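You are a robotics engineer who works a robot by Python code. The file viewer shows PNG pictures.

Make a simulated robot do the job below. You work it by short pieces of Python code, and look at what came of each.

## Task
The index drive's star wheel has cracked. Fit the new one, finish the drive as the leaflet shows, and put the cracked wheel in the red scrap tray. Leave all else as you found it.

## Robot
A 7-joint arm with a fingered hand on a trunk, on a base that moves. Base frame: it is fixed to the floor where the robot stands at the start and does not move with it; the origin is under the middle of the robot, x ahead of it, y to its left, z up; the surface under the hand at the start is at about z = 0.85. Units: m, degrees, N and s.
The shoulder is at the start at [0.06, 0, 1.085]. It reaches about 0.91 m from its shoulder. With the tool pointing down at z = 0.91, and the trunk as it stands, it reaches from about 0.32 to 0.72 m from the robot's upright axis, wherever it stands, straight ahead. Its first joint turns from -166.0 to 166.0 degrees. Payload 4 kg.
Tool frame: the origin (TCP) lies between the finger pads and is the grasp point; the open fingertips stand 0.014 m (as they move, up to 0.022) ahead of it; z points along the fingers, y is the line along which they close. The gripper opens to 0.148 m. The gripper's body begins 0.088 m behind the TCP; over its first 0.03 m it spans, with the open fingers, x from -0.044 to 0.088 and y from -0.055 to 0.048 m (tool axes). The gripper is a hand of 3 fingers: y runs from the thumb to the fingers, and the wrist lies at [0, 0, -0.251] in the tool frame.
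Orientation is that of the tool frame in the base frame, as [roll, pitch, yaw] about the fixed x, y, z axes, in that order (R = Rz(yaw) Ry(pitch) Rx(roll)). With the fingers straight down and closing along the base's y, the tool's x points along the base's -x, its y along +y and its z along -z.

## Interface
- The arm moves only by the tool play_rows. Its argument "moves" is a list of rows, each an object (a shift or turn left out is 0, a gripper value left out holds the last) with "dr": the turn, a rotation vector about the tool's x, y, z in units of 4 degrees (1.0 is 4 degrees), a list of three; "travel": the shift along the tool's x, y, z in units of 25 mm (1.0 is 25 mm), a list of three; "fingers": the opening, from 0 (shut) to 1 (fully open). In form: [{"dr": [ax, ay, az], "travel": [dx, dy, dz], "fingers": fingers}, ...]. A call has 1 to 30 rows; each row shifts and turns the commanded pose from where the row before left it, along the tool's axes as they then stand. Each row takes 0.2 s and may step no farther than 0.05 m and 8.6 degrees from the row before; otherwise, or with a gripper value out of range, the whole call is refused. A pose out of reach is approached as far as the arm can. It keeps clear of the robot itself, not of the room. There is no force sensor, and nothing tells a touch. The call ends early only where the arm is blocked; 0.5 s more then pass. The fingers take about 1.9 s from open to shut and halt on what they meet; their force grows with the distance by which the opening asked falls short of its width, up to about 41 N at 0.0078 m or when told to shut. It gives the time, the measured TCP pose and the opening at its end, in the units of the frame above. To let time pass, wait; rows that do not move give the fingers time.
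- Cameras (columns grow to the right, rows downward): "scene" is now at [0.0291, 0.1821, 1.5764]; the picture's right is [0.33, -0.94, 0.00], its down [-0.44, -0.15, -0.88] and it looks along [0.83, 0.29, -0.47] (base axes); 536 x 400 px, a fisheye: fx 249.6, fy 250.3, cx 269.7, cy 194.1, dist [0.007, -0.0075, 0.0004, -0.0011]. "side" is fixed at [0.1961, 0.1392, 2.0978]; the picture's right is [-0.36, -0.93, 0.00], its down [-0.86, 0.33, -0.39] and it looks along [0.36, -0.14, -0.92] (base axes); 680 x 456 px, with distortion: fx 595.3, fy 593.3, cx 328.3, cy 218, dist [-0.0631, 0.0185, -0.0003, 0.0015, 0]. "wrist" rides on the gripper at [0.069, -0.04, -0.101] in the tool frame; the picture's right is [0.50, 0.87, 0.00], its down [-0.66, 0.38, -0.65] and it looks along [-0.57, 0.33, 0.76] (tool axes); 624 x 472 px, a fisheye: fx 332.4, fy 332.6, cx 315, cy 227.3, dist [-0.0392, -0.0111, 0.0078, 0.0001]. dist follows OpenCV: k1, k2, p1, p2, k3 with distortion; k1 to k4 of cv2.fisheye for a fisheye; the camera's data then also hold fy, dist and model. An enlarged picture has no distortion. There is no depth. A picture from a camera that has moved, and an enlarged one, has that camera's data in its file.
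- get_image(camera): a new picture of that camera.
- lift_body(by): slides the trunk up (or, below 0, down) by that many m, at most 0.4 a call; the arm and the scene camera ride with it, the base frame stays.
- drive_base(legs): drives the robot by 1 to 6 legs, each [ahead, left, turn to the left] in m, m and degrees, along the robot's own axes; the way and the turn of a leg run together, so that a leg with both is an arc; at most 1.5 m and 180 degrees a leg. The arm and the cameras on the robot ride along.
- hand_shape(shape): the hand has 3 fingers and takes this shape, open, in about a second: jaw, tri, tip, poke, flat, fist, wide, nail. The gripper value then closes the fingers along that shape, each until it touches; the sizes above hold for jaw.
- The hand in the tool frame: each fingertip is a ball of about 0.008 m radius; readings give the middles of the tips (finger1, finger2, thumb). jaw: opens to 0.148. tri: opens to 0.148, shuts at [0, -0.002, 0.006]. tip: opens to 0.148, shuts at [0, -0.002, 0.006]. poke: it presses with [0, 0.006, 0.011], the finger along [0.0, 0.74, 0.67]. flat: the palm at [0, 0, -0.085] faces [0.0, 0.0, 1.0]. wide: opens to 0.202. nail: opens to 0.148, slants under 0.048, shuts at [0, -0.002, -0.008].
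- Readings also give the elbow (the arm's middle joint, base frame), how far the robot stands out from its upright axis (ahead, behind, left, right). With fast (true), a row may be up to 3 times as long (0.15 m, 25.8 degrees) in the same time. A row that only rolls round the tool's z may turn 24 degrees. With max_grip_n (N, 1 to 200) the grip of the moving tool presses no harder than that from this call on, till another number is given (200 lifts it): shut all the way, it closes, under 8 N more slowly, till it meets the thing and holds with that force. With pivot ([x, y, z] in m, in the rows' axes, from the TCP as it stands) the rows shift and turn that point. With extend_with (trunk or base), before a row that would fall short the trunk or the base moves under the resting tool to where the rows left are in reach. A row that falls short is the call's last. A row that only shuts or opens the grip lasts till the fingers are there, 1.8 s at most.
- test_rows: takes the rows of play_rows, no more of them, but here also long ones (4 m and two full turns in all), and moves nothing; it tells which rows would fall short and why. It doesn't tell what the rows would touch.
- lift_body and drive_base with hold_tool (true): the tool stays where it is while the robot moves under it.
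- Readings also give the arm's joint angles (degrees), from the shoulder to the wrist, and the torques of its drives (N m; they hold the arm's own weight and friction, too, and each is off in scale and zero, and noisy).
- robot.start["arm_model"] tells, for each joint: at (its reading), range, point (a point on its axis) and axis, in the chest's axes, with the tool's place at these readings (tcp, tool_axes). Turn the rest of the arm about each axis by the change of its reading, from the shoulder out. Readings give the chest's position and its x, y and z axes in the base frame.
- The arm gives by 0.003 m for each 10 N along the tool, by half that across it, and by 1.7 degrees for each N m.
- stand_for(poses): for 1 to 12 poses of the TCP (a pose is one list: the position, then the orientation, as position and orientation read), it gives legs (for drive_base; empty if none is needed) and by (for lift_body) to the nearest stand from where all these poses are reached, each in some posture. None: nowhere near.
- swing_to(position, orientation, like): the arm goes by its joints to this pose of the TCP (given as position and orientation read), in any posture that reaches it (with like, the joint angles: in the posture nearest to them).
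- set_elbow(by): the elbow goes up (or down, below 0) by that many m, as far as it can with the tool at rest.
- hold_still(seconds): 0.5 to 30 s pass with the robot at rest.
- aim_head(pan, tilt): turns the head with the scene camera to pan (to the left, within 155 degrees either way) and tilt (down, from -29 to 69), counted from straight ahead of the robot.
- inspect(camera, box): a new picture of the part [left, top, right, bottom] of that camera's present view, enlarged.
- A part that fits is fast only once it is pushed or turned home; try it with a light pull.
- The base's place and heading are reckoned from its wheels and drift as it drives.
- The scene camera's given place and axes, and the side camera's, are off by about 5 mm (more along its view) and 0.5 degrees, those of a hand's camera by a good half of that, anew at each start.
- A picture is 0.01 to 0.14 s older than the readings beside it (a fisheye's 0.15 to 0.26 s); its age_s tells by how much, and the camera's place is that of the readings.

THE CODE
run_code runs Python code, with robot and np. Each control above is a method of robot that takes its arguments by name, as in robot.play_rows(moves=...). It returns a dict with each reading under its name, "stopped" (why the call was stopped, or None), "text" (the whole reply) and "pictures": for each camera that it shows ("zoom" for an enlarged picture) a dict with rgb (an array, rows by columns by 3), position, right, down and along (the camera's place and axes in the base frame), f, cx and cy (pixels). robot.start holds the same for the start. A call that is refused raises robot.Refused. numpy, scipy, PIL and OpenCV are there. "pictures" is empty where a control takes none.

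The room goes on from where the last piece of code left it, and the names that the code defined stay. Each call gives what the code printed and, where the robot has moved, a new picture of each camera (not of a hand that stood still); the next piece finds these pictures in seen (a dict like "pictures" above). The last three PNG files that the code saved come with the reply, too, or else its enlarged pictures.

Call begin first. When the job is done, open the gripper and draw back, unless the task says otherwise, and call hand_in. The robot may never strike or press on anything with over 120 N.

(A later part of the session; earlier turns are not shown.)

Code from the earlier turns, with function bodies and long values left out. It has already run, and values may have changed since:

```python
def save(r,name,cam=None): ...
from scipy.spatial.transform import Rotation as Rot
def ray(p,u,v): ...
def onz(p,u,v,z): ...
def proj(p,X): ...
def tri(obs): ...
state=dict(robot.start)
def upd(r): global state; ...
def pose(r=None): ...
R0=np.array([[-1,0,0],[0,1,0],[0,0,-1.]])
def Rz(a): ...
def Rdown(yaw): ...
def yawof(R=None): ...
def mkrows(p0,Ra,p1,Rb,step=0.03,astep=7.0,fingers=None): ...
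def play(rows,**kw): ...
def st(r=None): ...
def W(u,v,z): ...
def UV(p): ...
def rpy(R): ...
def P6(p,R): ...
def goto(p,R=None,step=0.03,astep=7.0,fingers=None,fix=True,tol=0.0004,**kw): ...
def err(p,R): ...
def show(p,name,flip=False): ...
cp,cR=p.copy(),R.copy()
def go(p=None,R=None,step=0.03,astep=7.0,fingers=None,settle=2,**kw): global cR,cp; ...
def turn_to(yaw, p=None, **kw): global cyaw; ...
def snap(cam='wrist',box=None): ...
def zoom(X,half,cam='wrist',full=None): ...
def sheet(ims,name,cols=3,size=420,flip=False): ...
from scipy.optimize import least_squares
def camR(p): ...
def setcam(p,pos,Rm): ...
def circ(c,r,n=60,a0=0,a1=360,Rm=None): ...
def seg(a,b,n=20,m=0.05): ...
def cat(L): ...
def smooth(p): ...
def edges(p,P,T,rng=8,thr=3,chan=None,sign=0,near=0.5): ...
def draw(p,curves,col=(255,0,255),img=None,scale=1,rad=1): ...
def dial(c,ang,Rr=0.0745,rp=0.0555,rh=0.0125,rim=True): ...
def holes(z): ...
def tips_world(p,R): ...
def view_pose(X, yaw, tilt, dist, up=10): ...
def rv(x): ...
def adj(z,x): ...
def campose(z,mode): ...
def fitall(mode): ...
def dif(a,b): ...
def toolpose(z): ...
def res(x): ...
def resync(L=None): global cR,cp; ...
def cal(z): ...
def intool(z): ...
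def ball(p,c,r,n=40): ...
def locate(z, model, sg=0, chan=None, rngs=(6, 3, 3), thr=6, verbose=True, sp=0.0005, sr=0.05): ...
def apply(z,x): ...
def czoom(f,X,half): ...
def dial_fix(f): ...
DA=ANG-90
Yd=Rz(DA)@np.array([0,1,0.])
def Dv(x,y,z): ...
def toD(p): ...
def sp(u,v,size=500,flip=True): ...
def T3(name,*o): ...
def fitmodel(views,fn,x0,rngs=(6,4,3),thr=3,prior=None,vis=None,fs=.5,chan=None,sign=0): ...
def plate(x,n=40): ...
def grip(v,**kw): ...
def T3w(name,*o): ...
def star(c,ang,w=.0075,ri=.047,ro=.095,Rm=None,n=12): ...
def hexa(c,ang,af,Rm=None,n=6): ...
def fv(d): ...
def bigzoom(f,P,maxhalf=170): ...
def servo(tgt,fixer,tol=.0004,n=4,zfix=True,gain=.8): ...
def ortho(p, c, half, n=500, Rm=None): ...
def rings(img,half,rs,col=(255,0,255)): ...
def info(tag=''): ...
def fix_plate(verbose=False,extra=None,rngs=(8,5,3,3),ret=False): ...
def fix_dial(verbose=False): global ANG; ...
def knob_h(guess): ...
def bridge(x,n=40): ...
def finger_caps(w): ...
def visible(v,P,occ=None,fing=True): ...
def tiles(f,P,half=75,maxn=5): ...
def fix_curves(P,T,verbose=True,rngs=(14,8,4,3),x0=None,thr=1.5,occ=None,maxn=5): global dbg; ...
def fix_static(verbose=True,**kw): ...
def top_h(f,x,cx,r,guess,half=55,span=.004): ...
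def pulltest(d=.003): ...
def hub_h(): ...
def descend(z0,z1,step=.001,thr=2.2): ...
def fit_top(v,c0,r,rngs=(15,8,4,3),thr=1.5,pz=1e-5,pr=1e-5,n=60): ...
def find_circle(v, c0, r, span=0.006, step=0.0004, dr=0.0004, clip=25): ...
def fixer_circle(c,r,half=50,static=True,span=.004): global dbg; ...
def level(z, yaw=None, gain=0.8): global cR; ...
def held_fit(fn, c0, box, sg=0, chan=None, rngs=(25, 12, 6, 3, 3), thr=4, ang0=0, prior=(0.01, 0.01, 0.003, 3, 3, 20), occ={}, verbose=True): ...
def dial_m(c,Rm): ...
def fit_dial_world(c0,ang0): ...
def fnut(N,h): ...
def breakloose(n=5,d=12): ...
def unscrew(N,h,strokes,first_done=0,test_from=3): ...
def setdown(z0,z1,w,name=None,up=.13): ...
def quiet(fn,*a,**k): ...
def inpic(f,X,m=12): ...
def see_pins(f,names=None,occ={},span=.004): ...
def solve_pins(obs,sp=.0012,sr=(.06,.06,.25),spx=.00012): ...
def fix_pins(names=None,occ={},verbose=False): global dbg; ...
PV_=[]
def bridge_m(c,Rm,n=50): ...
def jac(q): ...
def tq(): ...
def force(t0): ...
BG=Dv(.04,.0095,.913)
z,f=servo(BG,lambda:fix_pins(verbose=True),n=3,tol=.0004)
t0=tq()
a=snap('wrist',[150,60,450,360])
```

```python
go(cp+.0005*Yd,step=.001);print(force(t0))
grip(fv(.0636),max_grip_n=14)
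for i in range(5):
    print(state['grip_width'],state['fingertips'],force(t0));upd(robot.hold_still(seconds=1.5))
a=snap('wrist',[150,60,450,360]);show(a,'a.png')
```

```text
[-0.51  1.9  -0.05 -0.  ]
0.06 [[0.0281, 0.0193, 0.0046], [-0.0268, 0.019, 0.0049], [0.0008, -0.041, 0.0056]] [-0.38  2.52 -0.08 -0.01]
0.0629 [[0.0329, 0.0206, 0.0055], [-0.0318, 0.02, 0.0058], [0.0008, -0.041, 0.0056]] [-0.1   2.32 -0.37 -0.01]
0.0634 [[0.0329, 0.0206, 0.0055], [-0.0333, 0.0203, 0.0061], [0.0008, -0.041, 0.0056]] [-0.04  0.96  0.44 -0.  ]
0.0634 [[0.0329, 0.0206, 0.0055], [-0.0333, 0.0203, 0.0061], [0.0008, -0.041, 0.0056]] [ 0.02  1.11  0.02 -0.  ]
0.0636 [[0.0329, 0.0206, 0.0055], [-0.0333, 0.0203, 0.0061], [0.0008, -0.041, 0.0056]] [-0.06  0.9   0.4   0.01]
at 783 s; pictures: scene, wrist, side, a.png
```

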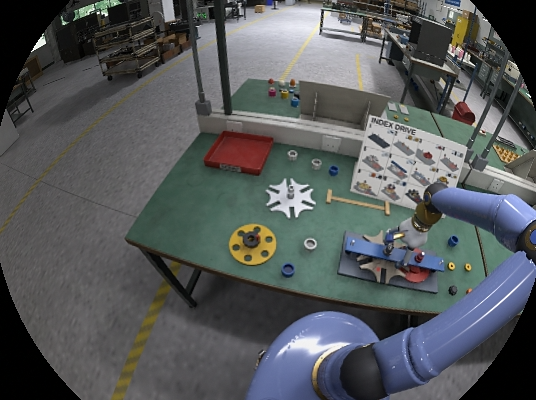

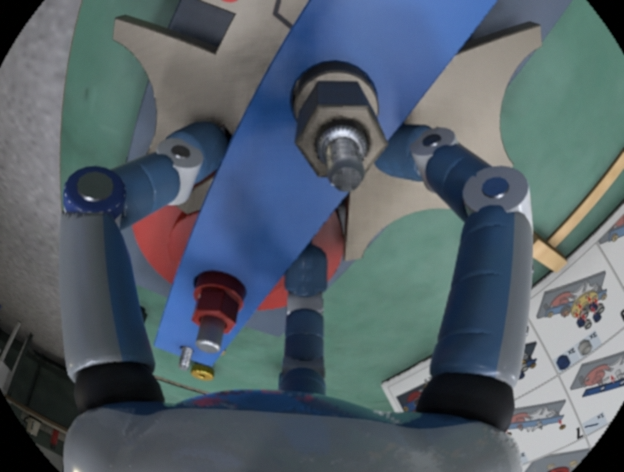

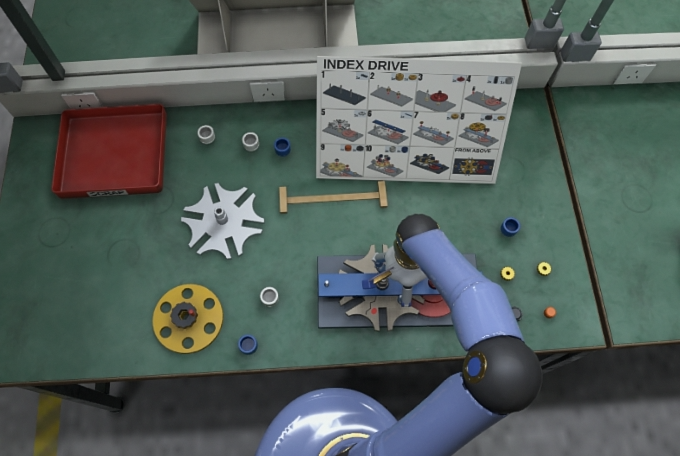

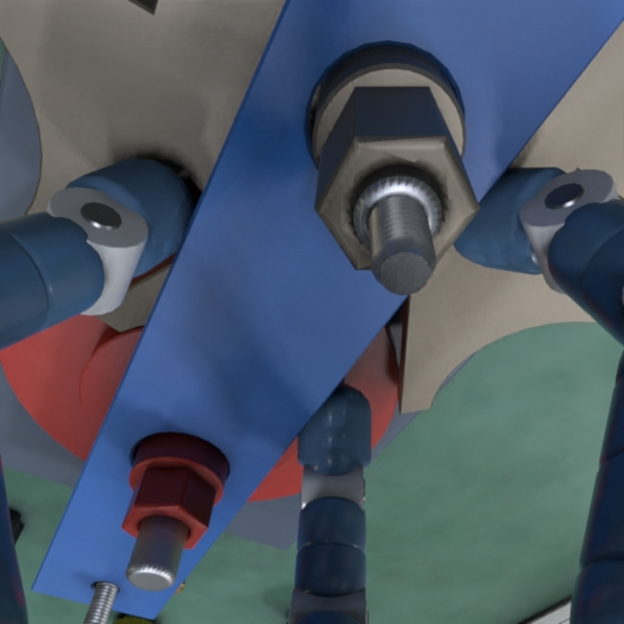

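```python
for w in (.0595,.0555):
    grip(fv(w),max_grip_n=20)
    for i in range(3):
        print(w,state['grip_width'],state['fingertips'],force(t0));upd(robot.hold_still(seconds=1.5))
print(state['grip_width'],state['fingertips'],force(t0))
a=snap('wrist',[150,60,450,360]);show(a,'a.png')
```

```text
0.0595 0.0572 [[0.024, 0.0192, 0.0044], [-0.0232, 0.0174, 0.0038], [0.0008, -0.041, 0.0056]] [-0.06  3.59 -0.66 -0.01]
0.0595 0.0605 [[0.0298, 0.0189, 0.0042], [-0.0285, 0.0192, 0.0044], [-0.0002, -0.0407, 0.0054]] [-0.26  2.9   0.03  0.01]
0.0595 0.0611 [[0.0298, 0.0189, 0.0042], [-0.0286, 0.0185, 0.0053], [-0.0005, -0.041, 0.0066]] [-0.22  4.17 -0.74 -0.01]
0.0555 0.0587 [[0.0251, 0.0183, 0.0039], [-0.0255, 0.018, 0.0037], [0.0, -0.0403, 0.0065]] [-0.36  5.86 -2.59 -0.02]
0.0555 0.0587 [[0.0274, 0.0171, 0.0047], [-0.026, 0.0168, 0.005], [-0.0002, -0.041, 0.0063]] [-0.43  7.11 -1.75  0.  ]
0.0555 0.0594 [[0.0274, 0.0171, 0.0047], [-0.026, 0.0168, 0.005], [-0.0001, -0.0407, 0.0058]] [-0.38  7.14 -1.85 -0.02]
0.0594 [[0.0274, 0.0171, 0.0047], [-0.026, 0.0168, 0.005], [-0.0001, -0.0407, 0.0058]] [-0.36  7.26 -2.15 -0.02]
at 793 s; pictures: scene, wrist, side, a.png
```

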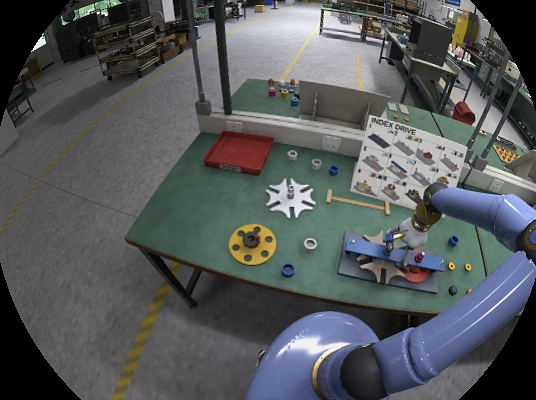

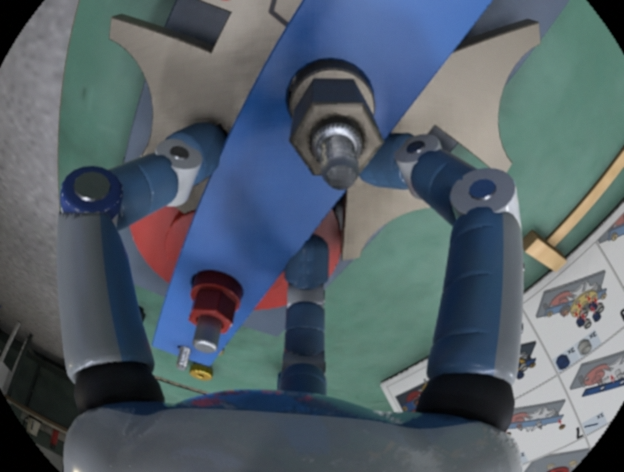

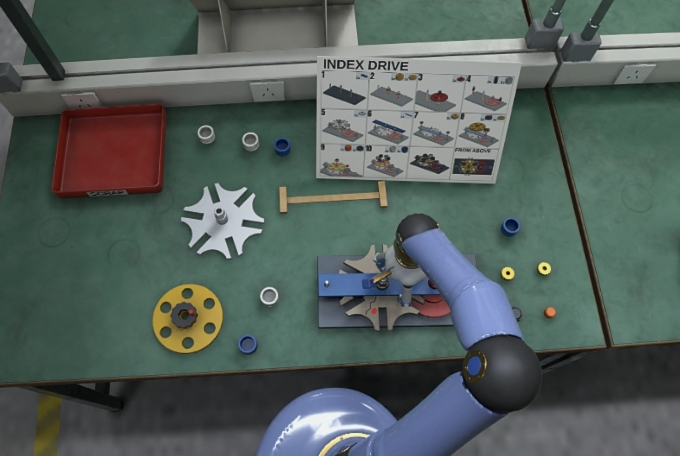

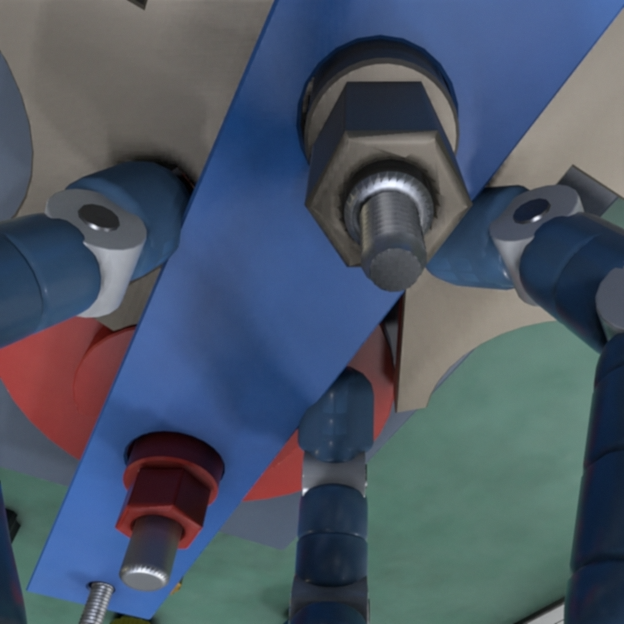

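```python
for i in range(5):
    F=force(t0)
    if abs(F[1])<1.2: break
    go(cp+Yd*np.clip(F[1]*.00018,-.001,.001),step=.001,settle=3);print(force(t0),state['grip_width'],state['fingertips'])
f0=cal(snap());a=snap('side',[305,220,505,350])
for i in range(3):
    go(cp+[0,0,.002],step=.001,settle=3);print(force(t0),state['grip_width'],state['fingertips'])
f1,_,x=fix_pins(verbose=True);print(toD(f1['p']));b=snap('side',[305,220,505,350])
sheet([snap('wrist',[150,60,450,360]),snap('wrist',[140,270,260,390]),a,b],'a.png',2,640)
```

```text
[-0.35  7.27 -2.06 -0.01] 0.0594 [[0.0274, 0.0171, 0.0047], [-0.026, 0.0168, 0.005], [-0.0001, -0.0407, 0.0058]]
[0.9  4.   0.16 0.02] 0.0595 [[0.0261, 0.0157, 0.0048], [-0.026, 0.0168, 0.005], [-0.0001, -0.0407, 0.0058]]
[ 1.68  0.71 -1.72  0.05] 0.0593 [[0.0261, 0.0157, 0.0048], [-0.0261, 0.0161, 0.0057], [-0.0001, -0.0407, 0.0058]]
[ 0.28  1.07 -4.9   0.01] 0.0589 [[0.0255, 0.0169, 0.0052], [-0.0247, 0.0167, 0.0059], [0.0005, -0.0431, 0.0054]]
[ 0.05 -0.2  -3.58  0.03] 0.0567 [[0.0188, 0.0182, 0.0021], [-0.0189, 0.0178, 0.0035], [0.0004, -0.0404, 0.006]]
[ 1.07 -2.15 -3.38  0.04] 0.057 [[0.019, 0.019, 0.0035], [-0.0193, 0.0192, 0.0032], [0.0004, -0.0404, 0.006]]
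  pins ['st', 'sh', 'n2'] res [-0.04  0.01  0.13 -0.04 -0.07  0.03] x [-0.31 -0.34  0.18] [-0.   -0.    0.11]
[0.0401 0.0117 0.9181]
at 801 s; pictures: scene, wrist, side, a.png
```

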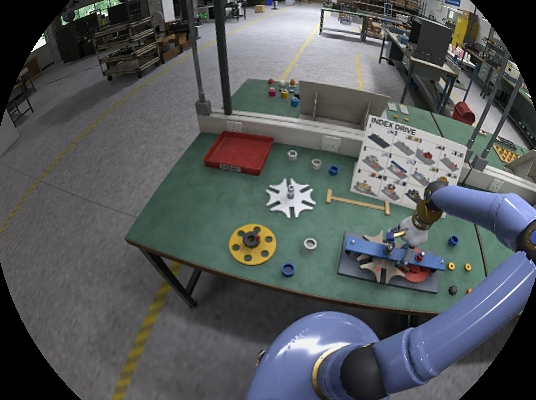

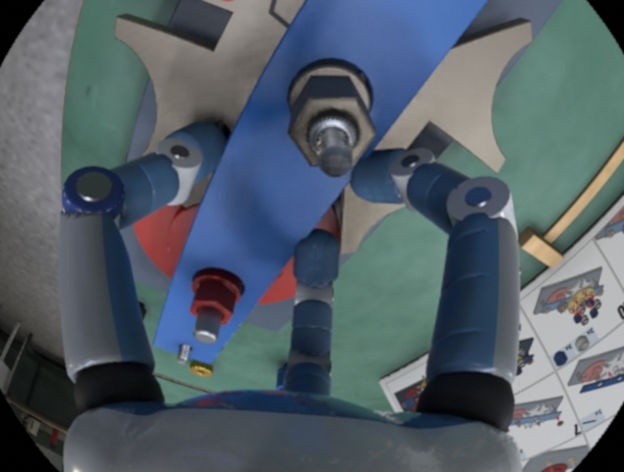

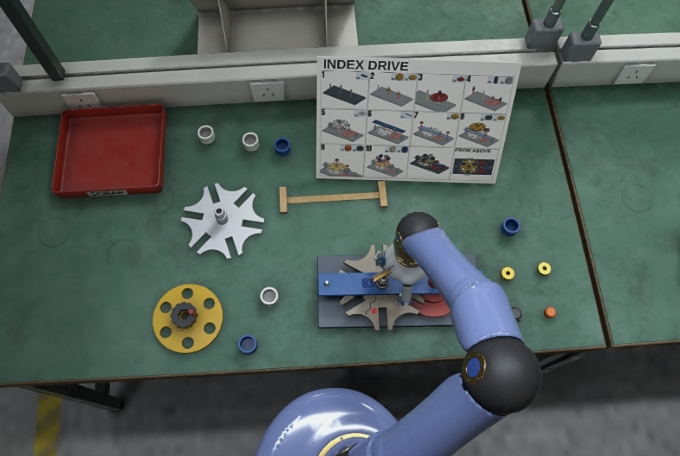

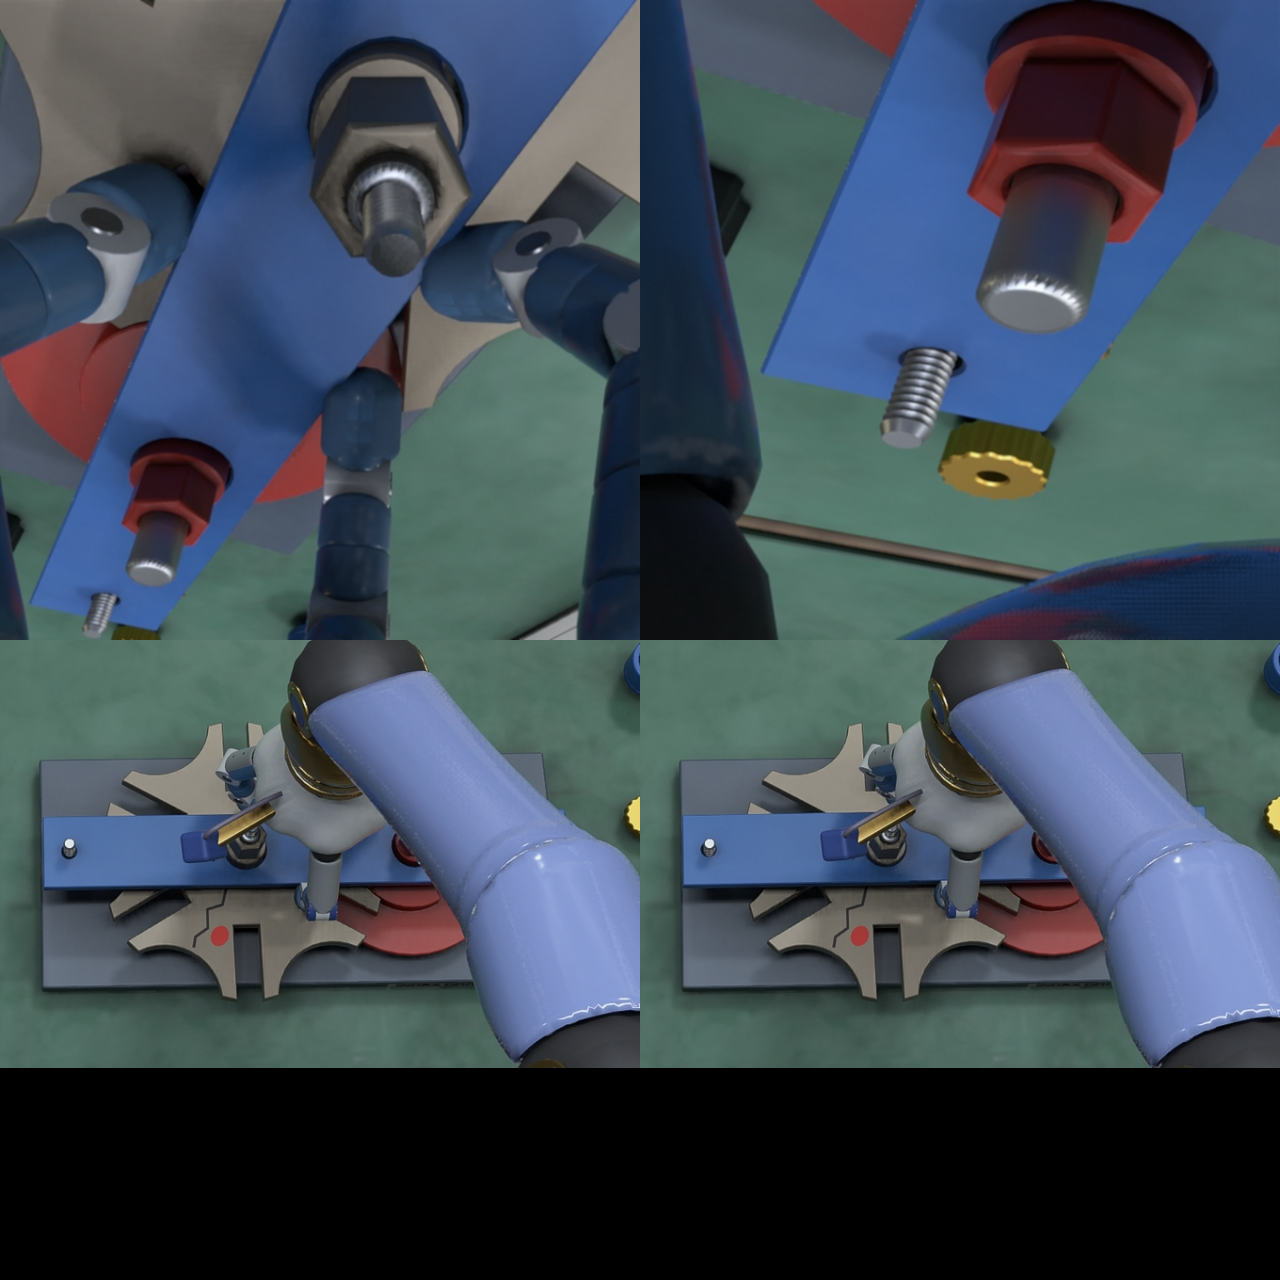

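```python
def bridge_hold(c0=(0,-.0115,.002),verbose=True,rngs=(20,10,5,3),x0=None):
    # pose of the bridge in the tool frame (its middle, top face); part axes as the drive's
    F=R0.T@Rz(DA+110.1)
    zs=[]
    for b in ([265,0,485,200],[190,90,380,280],[135,235,275,375]):
        z=intool(snap('wrist',b));z['p']=np.zeros(3);z['R']=np.eye(3);smooth(z);zs.append(z)
    x=np.zeros(6) if x0 is None else x0.copy()
    mk=lambda x:(np.array(c0)+x[:3],Rot.from_rotvec(np.radians([x[3],x[4],0])).as_matrix()@F@Rz(x[5]))
    def mod(x):
        c,Rm=mk(x);return cat(bridge_m(c,Rm,90))
    for rng in rngs:
        P,T=mod(x);E=[]
        for z in zs:
            e,n,ok=edges(z,P,T,rng,2.5,chan=[-.5,-.1,.8],sign=-1,near=.3);E.append((e,n,ok&visible(z,P,{})))
        s=least_squares(lambda x:np.concatenate([((proj(z,mod(x)[0])-e)*n).sum(1)[ok] for z,(e,n,ok) in zip(zs,E)]+[x/np.array([.005,.005,.005,5,3,3])]),x,loss='cauchy',f_scale=max(.7,rng/5),x_scale=[1e-3]*3+[1]*3);x=s.x
    c,Rm=mk(x);sd=np.sqrt(np.diag(np.linalg.inv(s.jac.T@s.jac)))
    if verbose: print('bridge n',len(s.fun),'med %.2f'%np.median(np.abs(s.fun)),'c',np.round(c*1000,2),'roll,pitch,yaw',x[3:].round(2),'sd',np.round(sd*[1e3,1e3,1e3,1,1,1],2))
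    return c,Rm,[draw(z,[mod(x)],rad=1.2) for z in zs],x
c,Rm,ims,xb=bridge_hold();print(Rm,state['fingertips'])
for xx in (-.155,0,.155): print(toD(f1['p']+f1['R']@(c+Rm@[xx,0,0])))
sheet(ims,'a.png',3,520)
```

```text
bridge n 103 med 0.13 c [  0.41 -11.26   3.31] roll,pitch,yaw [ 2.57 -0.4  -0.26] sd [0.92 0.02 0.7  1.5  0.06 0.02]
[[-1.     -0.0049  0.007 ]
 [-0.0046  0.999   0.0448]
 [-0.0072  0.0448 -0.999 ]] [[0.019, 0.019, 0.0035], [-0.0193, 0.0192, 0.0032], [0.0004, -0.0404, 0.006]]
[-0.1152  0.0006  0.9137]
[0.0398 0.0004 0.9149]
[0.1948 0.0003 0.9161]
at 801 s; pictures: a.png
```

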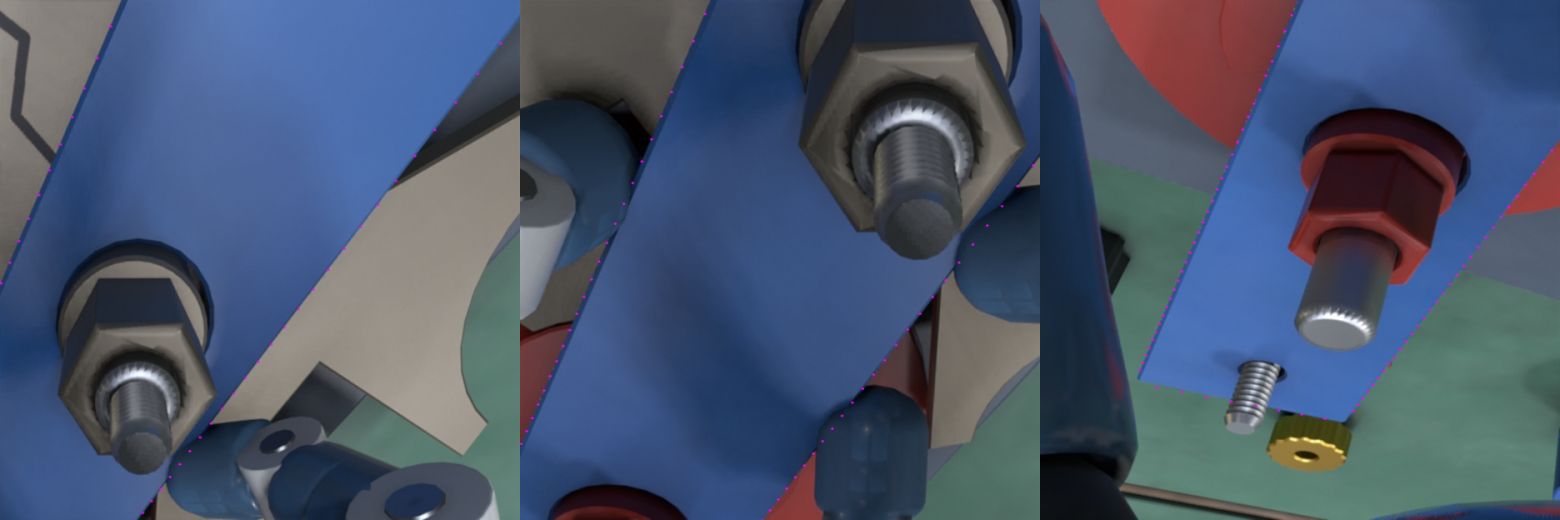

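```python
go(cp-[0,0,.005],step=.001,settle=3);print(force(t0))
grip(fv(.112),max_grip_n=30);print(state['fingertips'])
BG=Dv(.04,.023,.9122)
go(cp+.0115*Yd,step=.003)
z,f=servo(BG,lambda:fix_pins(verbose=True),n=3,tol=.0005);info();t0=tq();BGz=z
grip(0,max_grip_n=16)
for i in range(5):
    print(state['grip_width'],state['fingertips'],force(t0));upd(robot.hold_still(seconds=1.5))
a=snap('wrist',[150,60,450,360]);show(a,'a.png')
```

```text
[ 0.1  1.   2.9 -0. ]
[[0.0552, 0.0321, 0.0058], [-0.0551, 0.0323, 0.0063], [-0.0001, -0.0638, 0.0062]]
  pins ['st', 'sh'] res [ 0.    0.01  0.   -0.01] x [-0.33 -0.24 -0.26] [ 0.01 -0.   -0.02]
 servo e [-0.81  0.32 -1.45] tilt [-0.27  0.07] corr [-0.3 -0.2 -0.3] [ 0.01 -0.   -0.02]
  pins ['st', 'sh'] res [ 0. -0.  0. -0.] x [-0.65  0.8  -0.17] [-0.   -0.   -0.03]
 servo e [0.41 0.16 0.72] tilt [-0.17  0.05] corr [-0.6  0.8 -0.2] [-0.   -0.   -0.03]
 lag [ 1.3 -1.3  0.3] dyaw 0.1 w 0.1118 tq [0.15, -17.29, 3.88, -5.68, 0.12, 0.06, -0.07] q7 18.1
0.0464 [[0.0095, 0.0065, 0.0073], [-0.0089, 0.0058, 0.0071], [-0.0002, -0.0545, 0.0055]] [-0.3   2.05 -0.1   0.01]
0.0416 [[0.0048, 0.0032, 0.0051], [-0.005, 0.0027, 0.0048], [0.0008, -0.051, 0.0057]] [-0.18 -1.32 -5.13  0.01]
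0.0416 [[0.0048, 0.0032, 0.0051], [-0.005, 0.0027, 0.0048], [0.0008, -0.051, 0.0057]] [-0.15 -1.45 -5.31  0.  ]
0.0416 [[0.0048, 0.0032, 0.0051], [-0.005, 0.0027, 0.0048], [0.0008, -0.051, 0.0057]] [-0.18 -1.35 -5.48  0.01]
0.0416 [[0.0048, 0.0032, 0.0051], [-0.005, 0.0027, 0.0048], [0.0008, -0.051, 0.0057]] [-0.14 -1.43 -5.36  0.02]
at 819 s; pictures: scene, wrist, side, a.png
```

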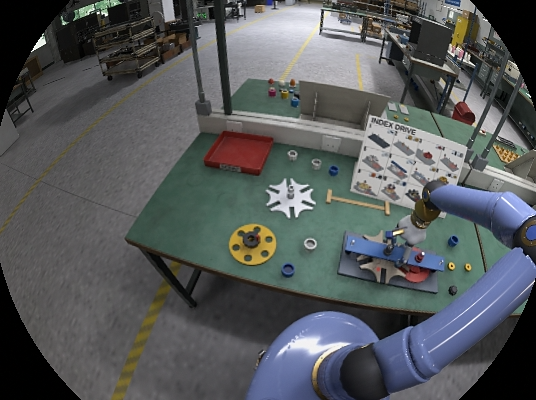

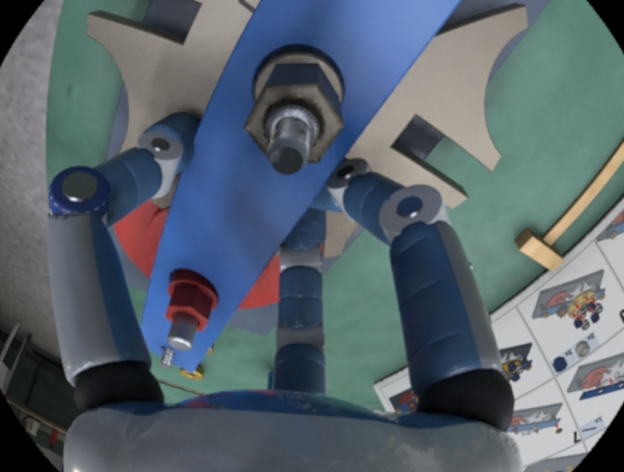

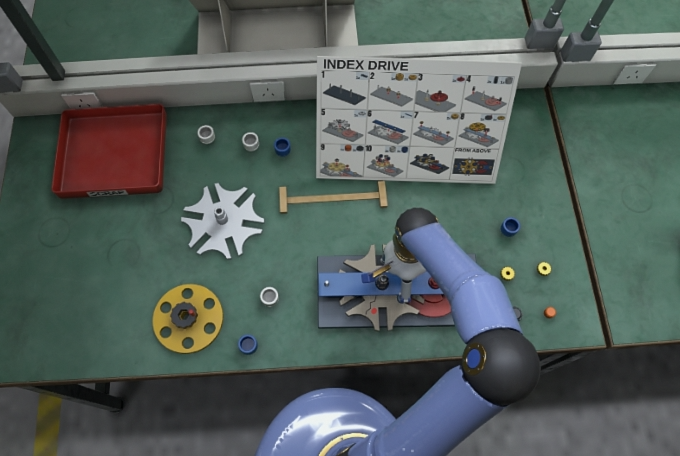

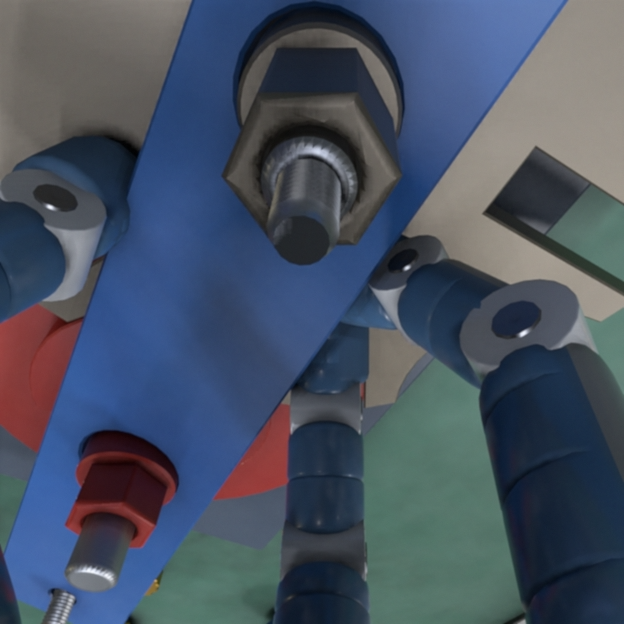

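```python
def bridge_hold(c0=(0,-.023,0),verbose=True,rngs=(30,15,8,4,3),x0=None,boxes=([235,0,465,200],[160,90,360,290],[125,235,275,385])):
    F=R0.T@Rz(DA+110.1)
    zs=[]
    for b in boxes:
        z=intool(snap('wrist',b));z['p']=np.zeros(3);z['R']=np.eye(3);smooth(z);zs.append(z)
    x=np.zeros(6) if x0 is None else x0.copy()
    mk=lambda x:(np.array(c0)+x[:3],Rot.from_rotvec(np.radians([x[3],x[4],0])).as_matrix()@F@Rz(x[5]))
    def mod(x):
        c,Rm=mk(x);L=bridge_m(c,Rm,90)
        return cat(L+[circ(c+Rm@[xx-.04,0,0],BH,40,Rm=Rm) for xx in (0,.1096)]+[circ(c+Rm@[.1945-.04,0,0],BHs,16,Rm=Rm)])
    sg=np.r_[-np.ones(196),np.ones(96)]
    for rng in rngs:
        P,T=mod(x);E=[]
        for z in zs:
            e,n,ok=edges(z,P,T,rng,2.5,chan=[-.5,-.1,.8],sign=sg,near=.3)
            if rng>10: ok[196:]=False
            E.append((e,n,ok&visible(z,P,{},False)))
        s=least_squares(lambda x:np.concatenate([((proj(z,mod(x)[0])-e)*n).sum(1)[ok] for z,(e,n,ok) in zip(zs,E)]+[x/np.array([.003,.005,.005,8,3,3])]),x,loss='cauchy',f_scale=max(.7,rng/5),x_scale=[1e-3]*3+[1]*3);x=s.x
    c,Rm=mk(x);sd=np.sqrt(np.diag(np.linalg.inv(s.jac.T@s.jac)))
    if verbose: print('bridge n',len(s.fun),'med %.2f'%np.median(np.abs(s.fun)),'c',np.round(c*1000,2),'roll,pitch,yaw',x[3:].round(2),'sd',np.round(sd*[1e3,1e3,1e3,1,1,1],2))
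    return c,Rm,[draw(z,[mod(x)],rad=1.2) for z in zs],x
vv=[o[1]['st'][0] for o in PV_]+[o[1]['sh'][0] for o in PV_]
vv=[apply(v,solve_pins(PV_[i%6][1])[0]) for i,v in enumerate(vv)]
BH=fitmodel(vv,lambda x:[circ(Dv(xx,0,.9118),x[0],60) for xx in (0,.1096)],[.0142],(10,5,3),chan=[-.5,-.1,.8],sign=1)[0]
vv=[apply(o[1][n][0],solve_pins(o[1])[0]) for o in PV_ for n in ('n1','n2') if n in o[1]]
BHs=fitmodel(vv,lambda x:[circ(Dv(xx,0,.9118),x[0],60) for xx in (-.1147,.1945)],[.0055],(10,5,3),chan=[-.5,-.1,.8],sign=1)[0]
c,Rm,ims,xb=bridge_hold();f1,_,x=fix_pins(verbose=True)
for xx in (-.155,0,.155): print(toD(f1['p']+f1['R']@(c+Rm@[xx,0,0])))
sheet(ims,'a.png',3,520);show(snap('side',[305,220,505,350]),'b.png')
```

```text
fit n 209 med 1.09 inl 0.46 [0.0139]
fit n 123 med 0.97 inl 0.51 [0.0052]
bridge n 155 med 0.26 c [  9.69 -21.89  -5.83] roll,pitch,yaw [ 3.35  0.02 -0.17] sd [0.14 0.05 0.22 0.64 0.07 0.02]
  pins ['st'] res [0. 0.] x [-0.38 -0.26  0.04] [ 0.   -0.    0.01]
[-0.1243  0.001   0.916 ]
[0.0307 0.0008 0.9159]
[0.1857 0.0006 0.9157]
at 819 s; pictures: a.png, b.png
```

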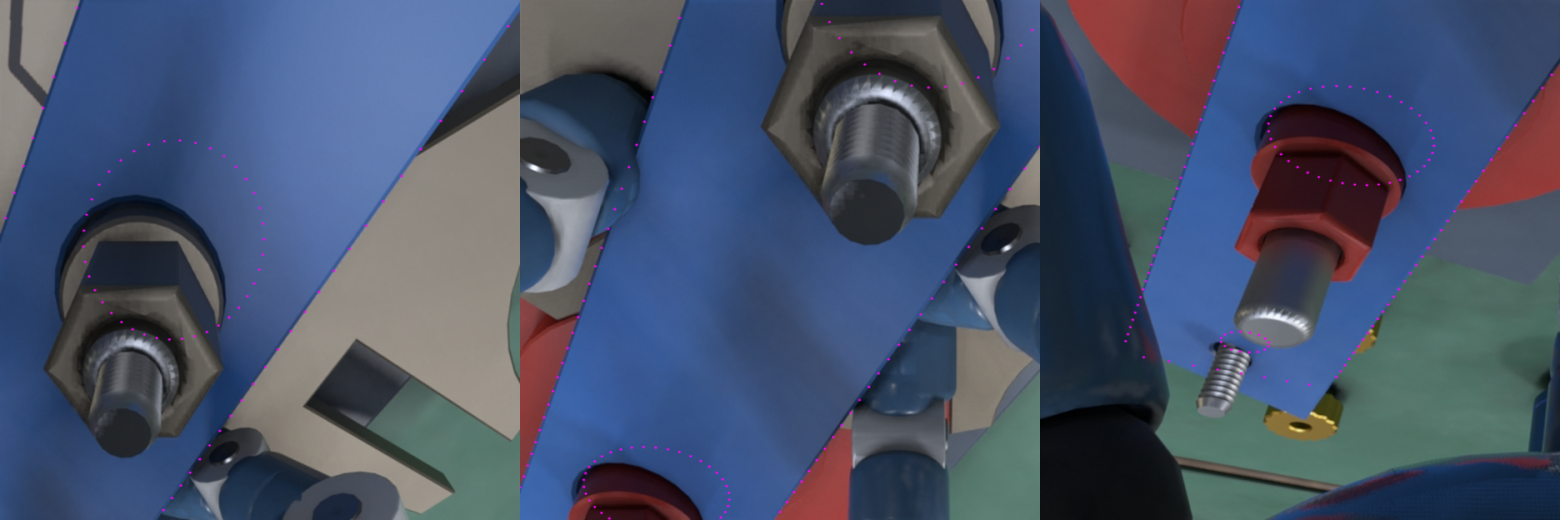

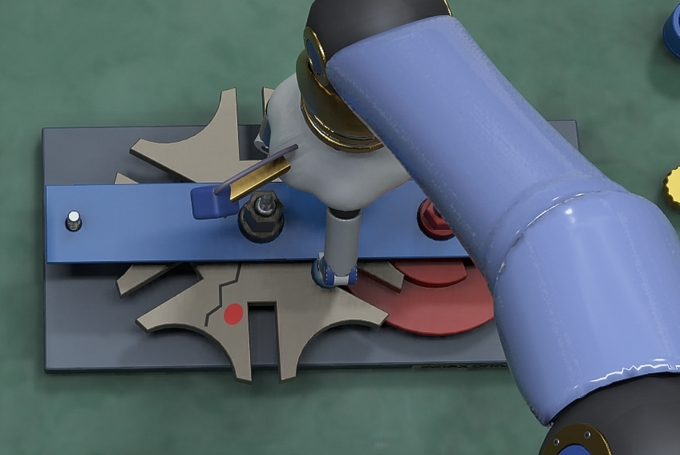

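```python
def bridge_hold(c0=(0,-.023,0),verbose=True,rngs=(30,15,8,4,3),x0=None,boxes=([235,0,465,200],[160,90,360,290],[125,235,275,385]),px=.0004,zs=None):
    F=R0.T@Rz(DA+110.1)
    if zs is None:
        zs=[]
        for b in boxes:
            z=intool(snap('wrist',b));z['p']=np.zeros(3);z['R']=np.eye(3);smooth(z);zs.append(z)
    global BZS;BZS=zs
    x=np.zeros(6) if x0 is None else np.array(x0,float)
    mk=lambda x:(np.array(c0)+x[:3],Rot.from_rotvec(np.radians([x[3],x[4],0])).as_matrix()@F@Rz(x[5]))
    def mod(x):
        c,Rm=mk(x);L=bridge_m(c,Rm,90)
        return cat(L+[circ(c+Rm@[xx-.04,0,0],BH,40,Rm=Rm) for xx in (0,.1096)]+[circ(c+Rm@[.1945-.04,0,0],BHs,16,Rm=Rm)])
    sg=np.r_[-np.ones(196),np.ones(96)]
    for rng in rngs:
        P,T=mod(x);E=[]
        for z in zs:
            e,n,ok=edges(z,P,T,rng,2.5,chan=[-.5,-.1,.8],sign=sg,near=.3)
            E.append((e,n,ok&visible(z,P,{},False)))
        s=least_squares(lambda x:np.concatenate([((proj(z,mod(x)[0])-e)*n).sum(1)[ok] for z,(e,n,ok) in zip(zs,E)]+[x/np.array([px if rng>10 else .003,.005,.005,8,3,3])]),x,loss='soft_l1' if rng>10 else 'cauchy',f_scale=max(.7,rng/5),x_scale=[1e-3]*3+[1]*3);x=s.x
    c,Rm=mk(x);sd=np.sqrt(np.diag(np.linalg.inv(s.jac.T@s.jac)))
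    if verbose: print('bridge n',len(s.fun),'med %.2f'%np.median(np.abs(s.fun)),'c',np.round(c*1000,2),'roll,pitch,yaw',x[3:].round(2),'sd',np.round(sd*[1e3,1e3,1e3,1,1,1],2))
    return c,Rm,[draw(z,[mod(x)],rad=1.2) for z in zs],x
c,Rm,ims,xb=bridge_hold(x0=[0,0.001,-.004,-5,0,0],px=.00005);print(toD(f1['p']))
for xx,yy in ((-.155,0),(0,-.024),(0,.024),(.155,0)): print(toD(f1['p']+f1['R']@(c+Rm@[xx,yy,0])),(c+Rm@[xx,yy,0]))
sheet(ims,'a.png',3,520)
```

```text
bridge n 216 med 0.34 c [  0.89 -23.35  -4.8 ] roll,pitch,yaw [-11.87  -0.27  -0.2 ] sd [0.06 0.04 0.08 0.32 0.04 0.02]
[0.0403 0.0227 0.9099]
[-0.1155 -0.0003  0.9143] [ 0.1559 -0.0227 -0.0042]
[ 0.0395 -0.0241  0.91  ] [ 0.001  -0.0468  0.0001]
[0.0395 0.0229 0.9197] [ 0.0008  0.0001 -0.0097]
[ 0.1945 -0.001   0.9153] [-0.1541 -0.024  -0.0054]
at 819 s; pictures: a.png
```

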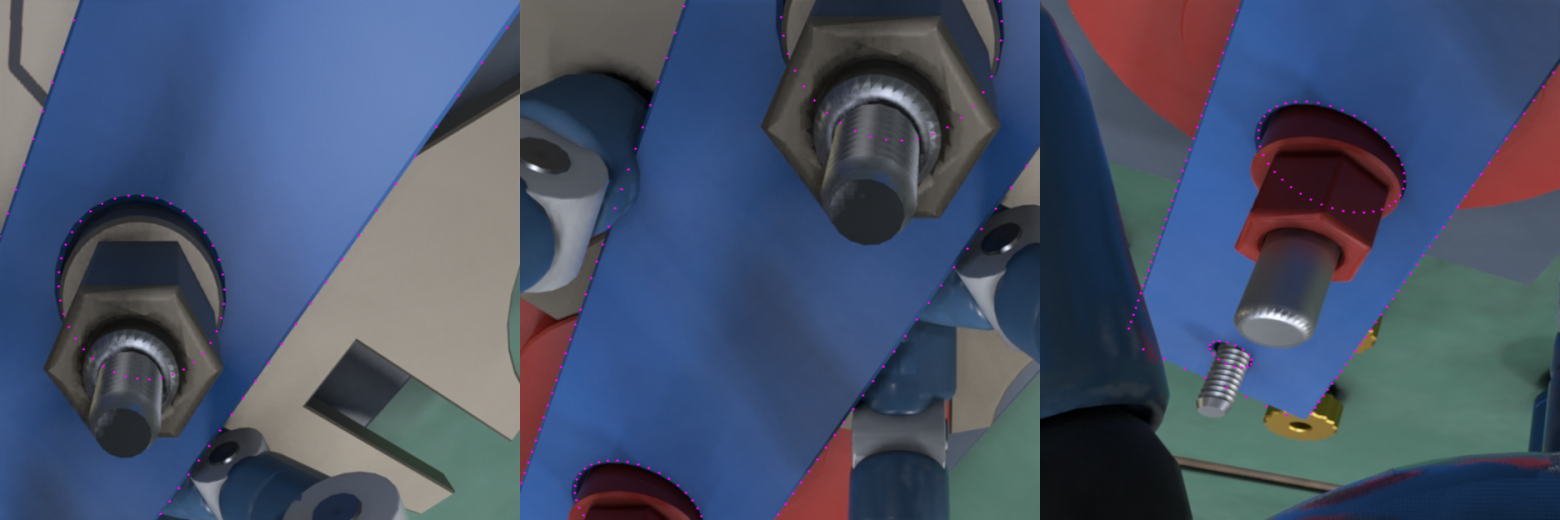

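```python
grip(fv(.07),max_grip_n=30);grip(fv(.122));print(state['fingertips'])
BG=Dv(.04,.031,.9138)
go(cp+.008*Yd+[0,0,.0015],step=.003)
z,f=servo(BG,lambda:fix_pins(verbose=True),n=3,tol=.0005);info();t0=tq();BGz=z
grip(0,max_grip_n=16)
for i in range(3):
    print(state['grip_width'],state['fingertips'],force(t0));upd(robot.hold_still(seconds=1.5))
a=snap('wrist',[120,60,420,360]);show(a,'a.png')
```

```text
[[0.0584, 0.0347, 0.0062], [-0.06, 0.0342, 0.0054], [0.0002, -0.0696, 0.0064]]
  pins ['st'] res [0.01 0.  ] x [-0.95 -0.18  0.05] [ 0.   -0.    0.04]
 servo e [1.09 1.22 0.18] tilt [-0.17  0.08] corr [-0.9 -0.2  0. ] [ 0.   -0.    0.04]
  pins ['st'] res [-0.  0.] x [ 0.17 -0.33  0.03] [ 0.  0. -0.]
 servo e [0.11 0.18 0.9 ] tilt [-0.23  0.04] corr [ 0.2 -0.3  0. ] [ 0.  0. -0.]
 lag [ 0.1 -1.2  0.1] dyaw 0.0 w 0.1217 tq [0.27, -17.93, 4.01, -5.55, 0.12, 0.04, -0.07] q7 18.0
0.0449 [[0.005, 0.0007, 0.0062], [-0.0055, 0.0012, 0.0059], [0.0004, -0.0583, 0.0063]] [ 0.68 -5.49 -1.35  0.02]
0.0449 [[0.005, 0.0007, 0.0062], [-0.0055, 0.0012, 0.0059], [0.0004, -0.0583, 0.0063]] [ 0.84 -5.28 -1.59  0.03]
0.0449 [[0.005, 0.0007, 0.0062], [-0.0055, 0.0012, 0.0059], [0.0004, -0.0583, 0.0063]] [ 0.82 -5.25 -1.83  0.02]
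at 835 s; pictures: scene, wrist, side, a.png
```

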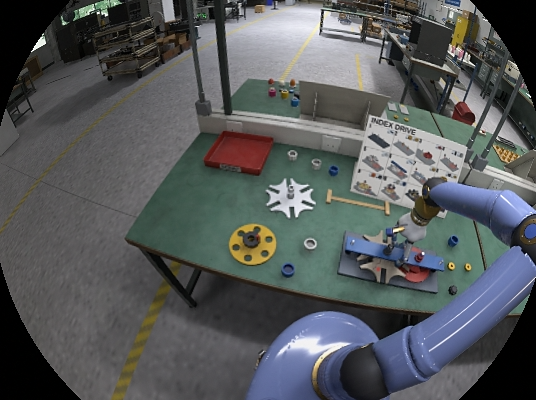

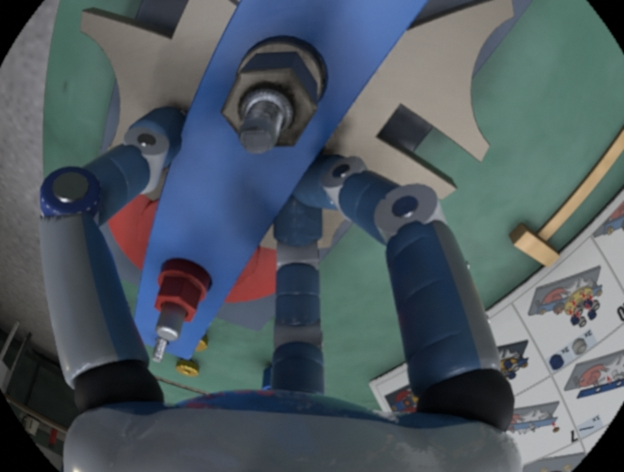

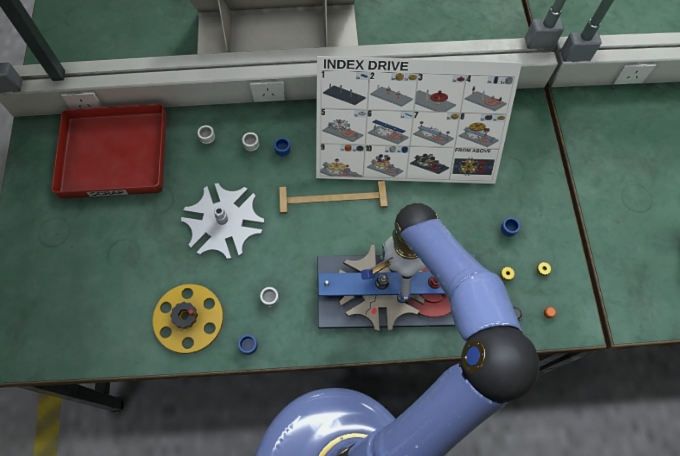

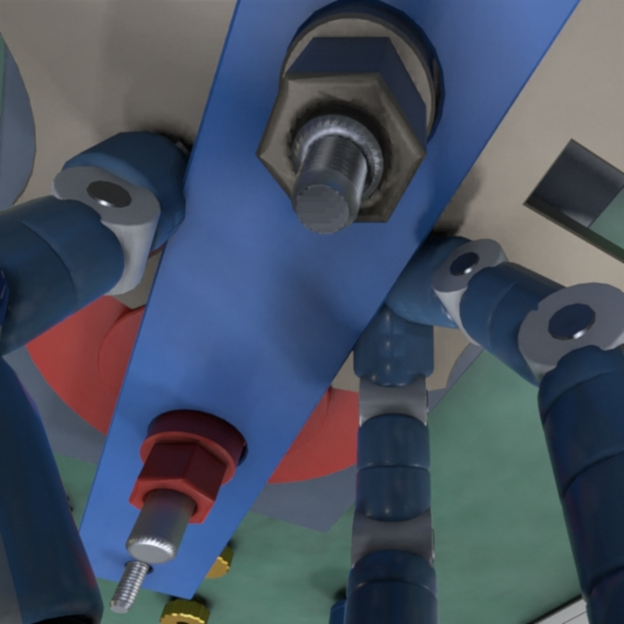

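```python
for i in range(6):
    F=force(t0)
    if abs(F[1])<1.2: break
    go(cp+Yd*np.clip(F[1]*.00022,-.001,.001),step=.001,settle=3);print(force(t0),state['grip_width'],state['fingertips'])
BX=([200,0,430,200],[140,90,340,290],[115,235,265,385])
c,Rm,ims,xb=bridge_hold(c0=(0,-.029,.002),boxes=BX,px=.0001)
for i in range(3):
    go(cp+[0,0,.002],step=.001,settle=3);print(force(t0),state['grip_width'],state['fingertips'])
c,Rm,ims,xb=bridge_hold(c0=(0,-.029,.002),boxes=BX,px=.0001,x0=xb);f1,_,x=fix_pins(verbose=True);print(toD(f1['p']))
for xx in (-.155,0,.155): print(toD(f1['p']+f1['R']@(c+Rm@[xx,0,0])))
sheet(ims,'a.png',3,520)
```

```text
[ 0.8  -3.62 -1.58  0.03] 0.045 [[0.005, 0.0007, 0.0062], [-0.0055, 0.0012, 0.0059], [0.0004, -0.0583, 0.0063]]
[ 0.36 -2.36 -1.89  0.03] 0.0447 [[0.005, 0.0007, 0.0062], [-0.0055, 0.0012, 0.0059], [-0.0004, -0.0565, 0.0059]]
[ 0.22 -2.41 -2.23  0.01] 0.0447 [[0.005, 0.0007, 0.0062], [-0.0055, 0.0012, 0.0059], [-0.0004, -0.0565, 0.0059]]
[ 0.27 -2.52 -2.08  0.01] 0.0447 [[0.005, 0.0007, 0.0062], [-0.0055, 0.0012, 0.0059], [-0.0004, -0.0565, 0.0059]]
[ 1.53 -0.87 -1.82  0.02] 0.0441 [[0.005, 0.0007, 0.0062], [-0.0055, 0.0012, 0.0059], [-0.0004, -0.0565, 0.0059]]
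bridge n 238 med 0.19 c [ -0.53 -27.95   1.13] roll,pitch,yaw [-0.36 -0.03 -0.26] sd [0.07 0.03 0.07 0.24 0.04 0.01]
[ 0.58 -0.85 -3.86  0.03] 0.0441 [[0.005, 0.0007, 0.0062], [-0.0055, 0.0012, 0.0059], [-0.0004, -0.0565, 0.0059]]
[-0.11  0.37 -3.22  0.01] 0.0441 [[0.0045, 0.0023, 0.0061], [-0.0047, 0.0014, 0.0063], [-0.0004, -0.0565, 0.0059]]
[ 0.61 -1.33 -3.11  0.02] 0.0442 [[0.0045, 0.0023, 0.0061], [-0.0049, 0.0011, 0.0063], [-0.0004, -0.0565, 0.0059]]
bridge n 246 med 0.20 c [ -0.23 -27.75   1.33] roll,pitch,yaw [-0.24 -1.09 -0.14] sd [0.05 0.02 0.07 0.23 0.04 0.01]
  pins ['st'] res [0.01 0.  ] x [-0.79 -0.22  0.04] [ 0.   -0.    0.03]
[0.0398 0.0282 0.9182]
[-0.1149  0.0007  0.9139]
[0.04   0.0005 0.9169]
[0.195  0.0002 0.92  ]
at 843 s; pictures: scene, wrist, side, a.png
```

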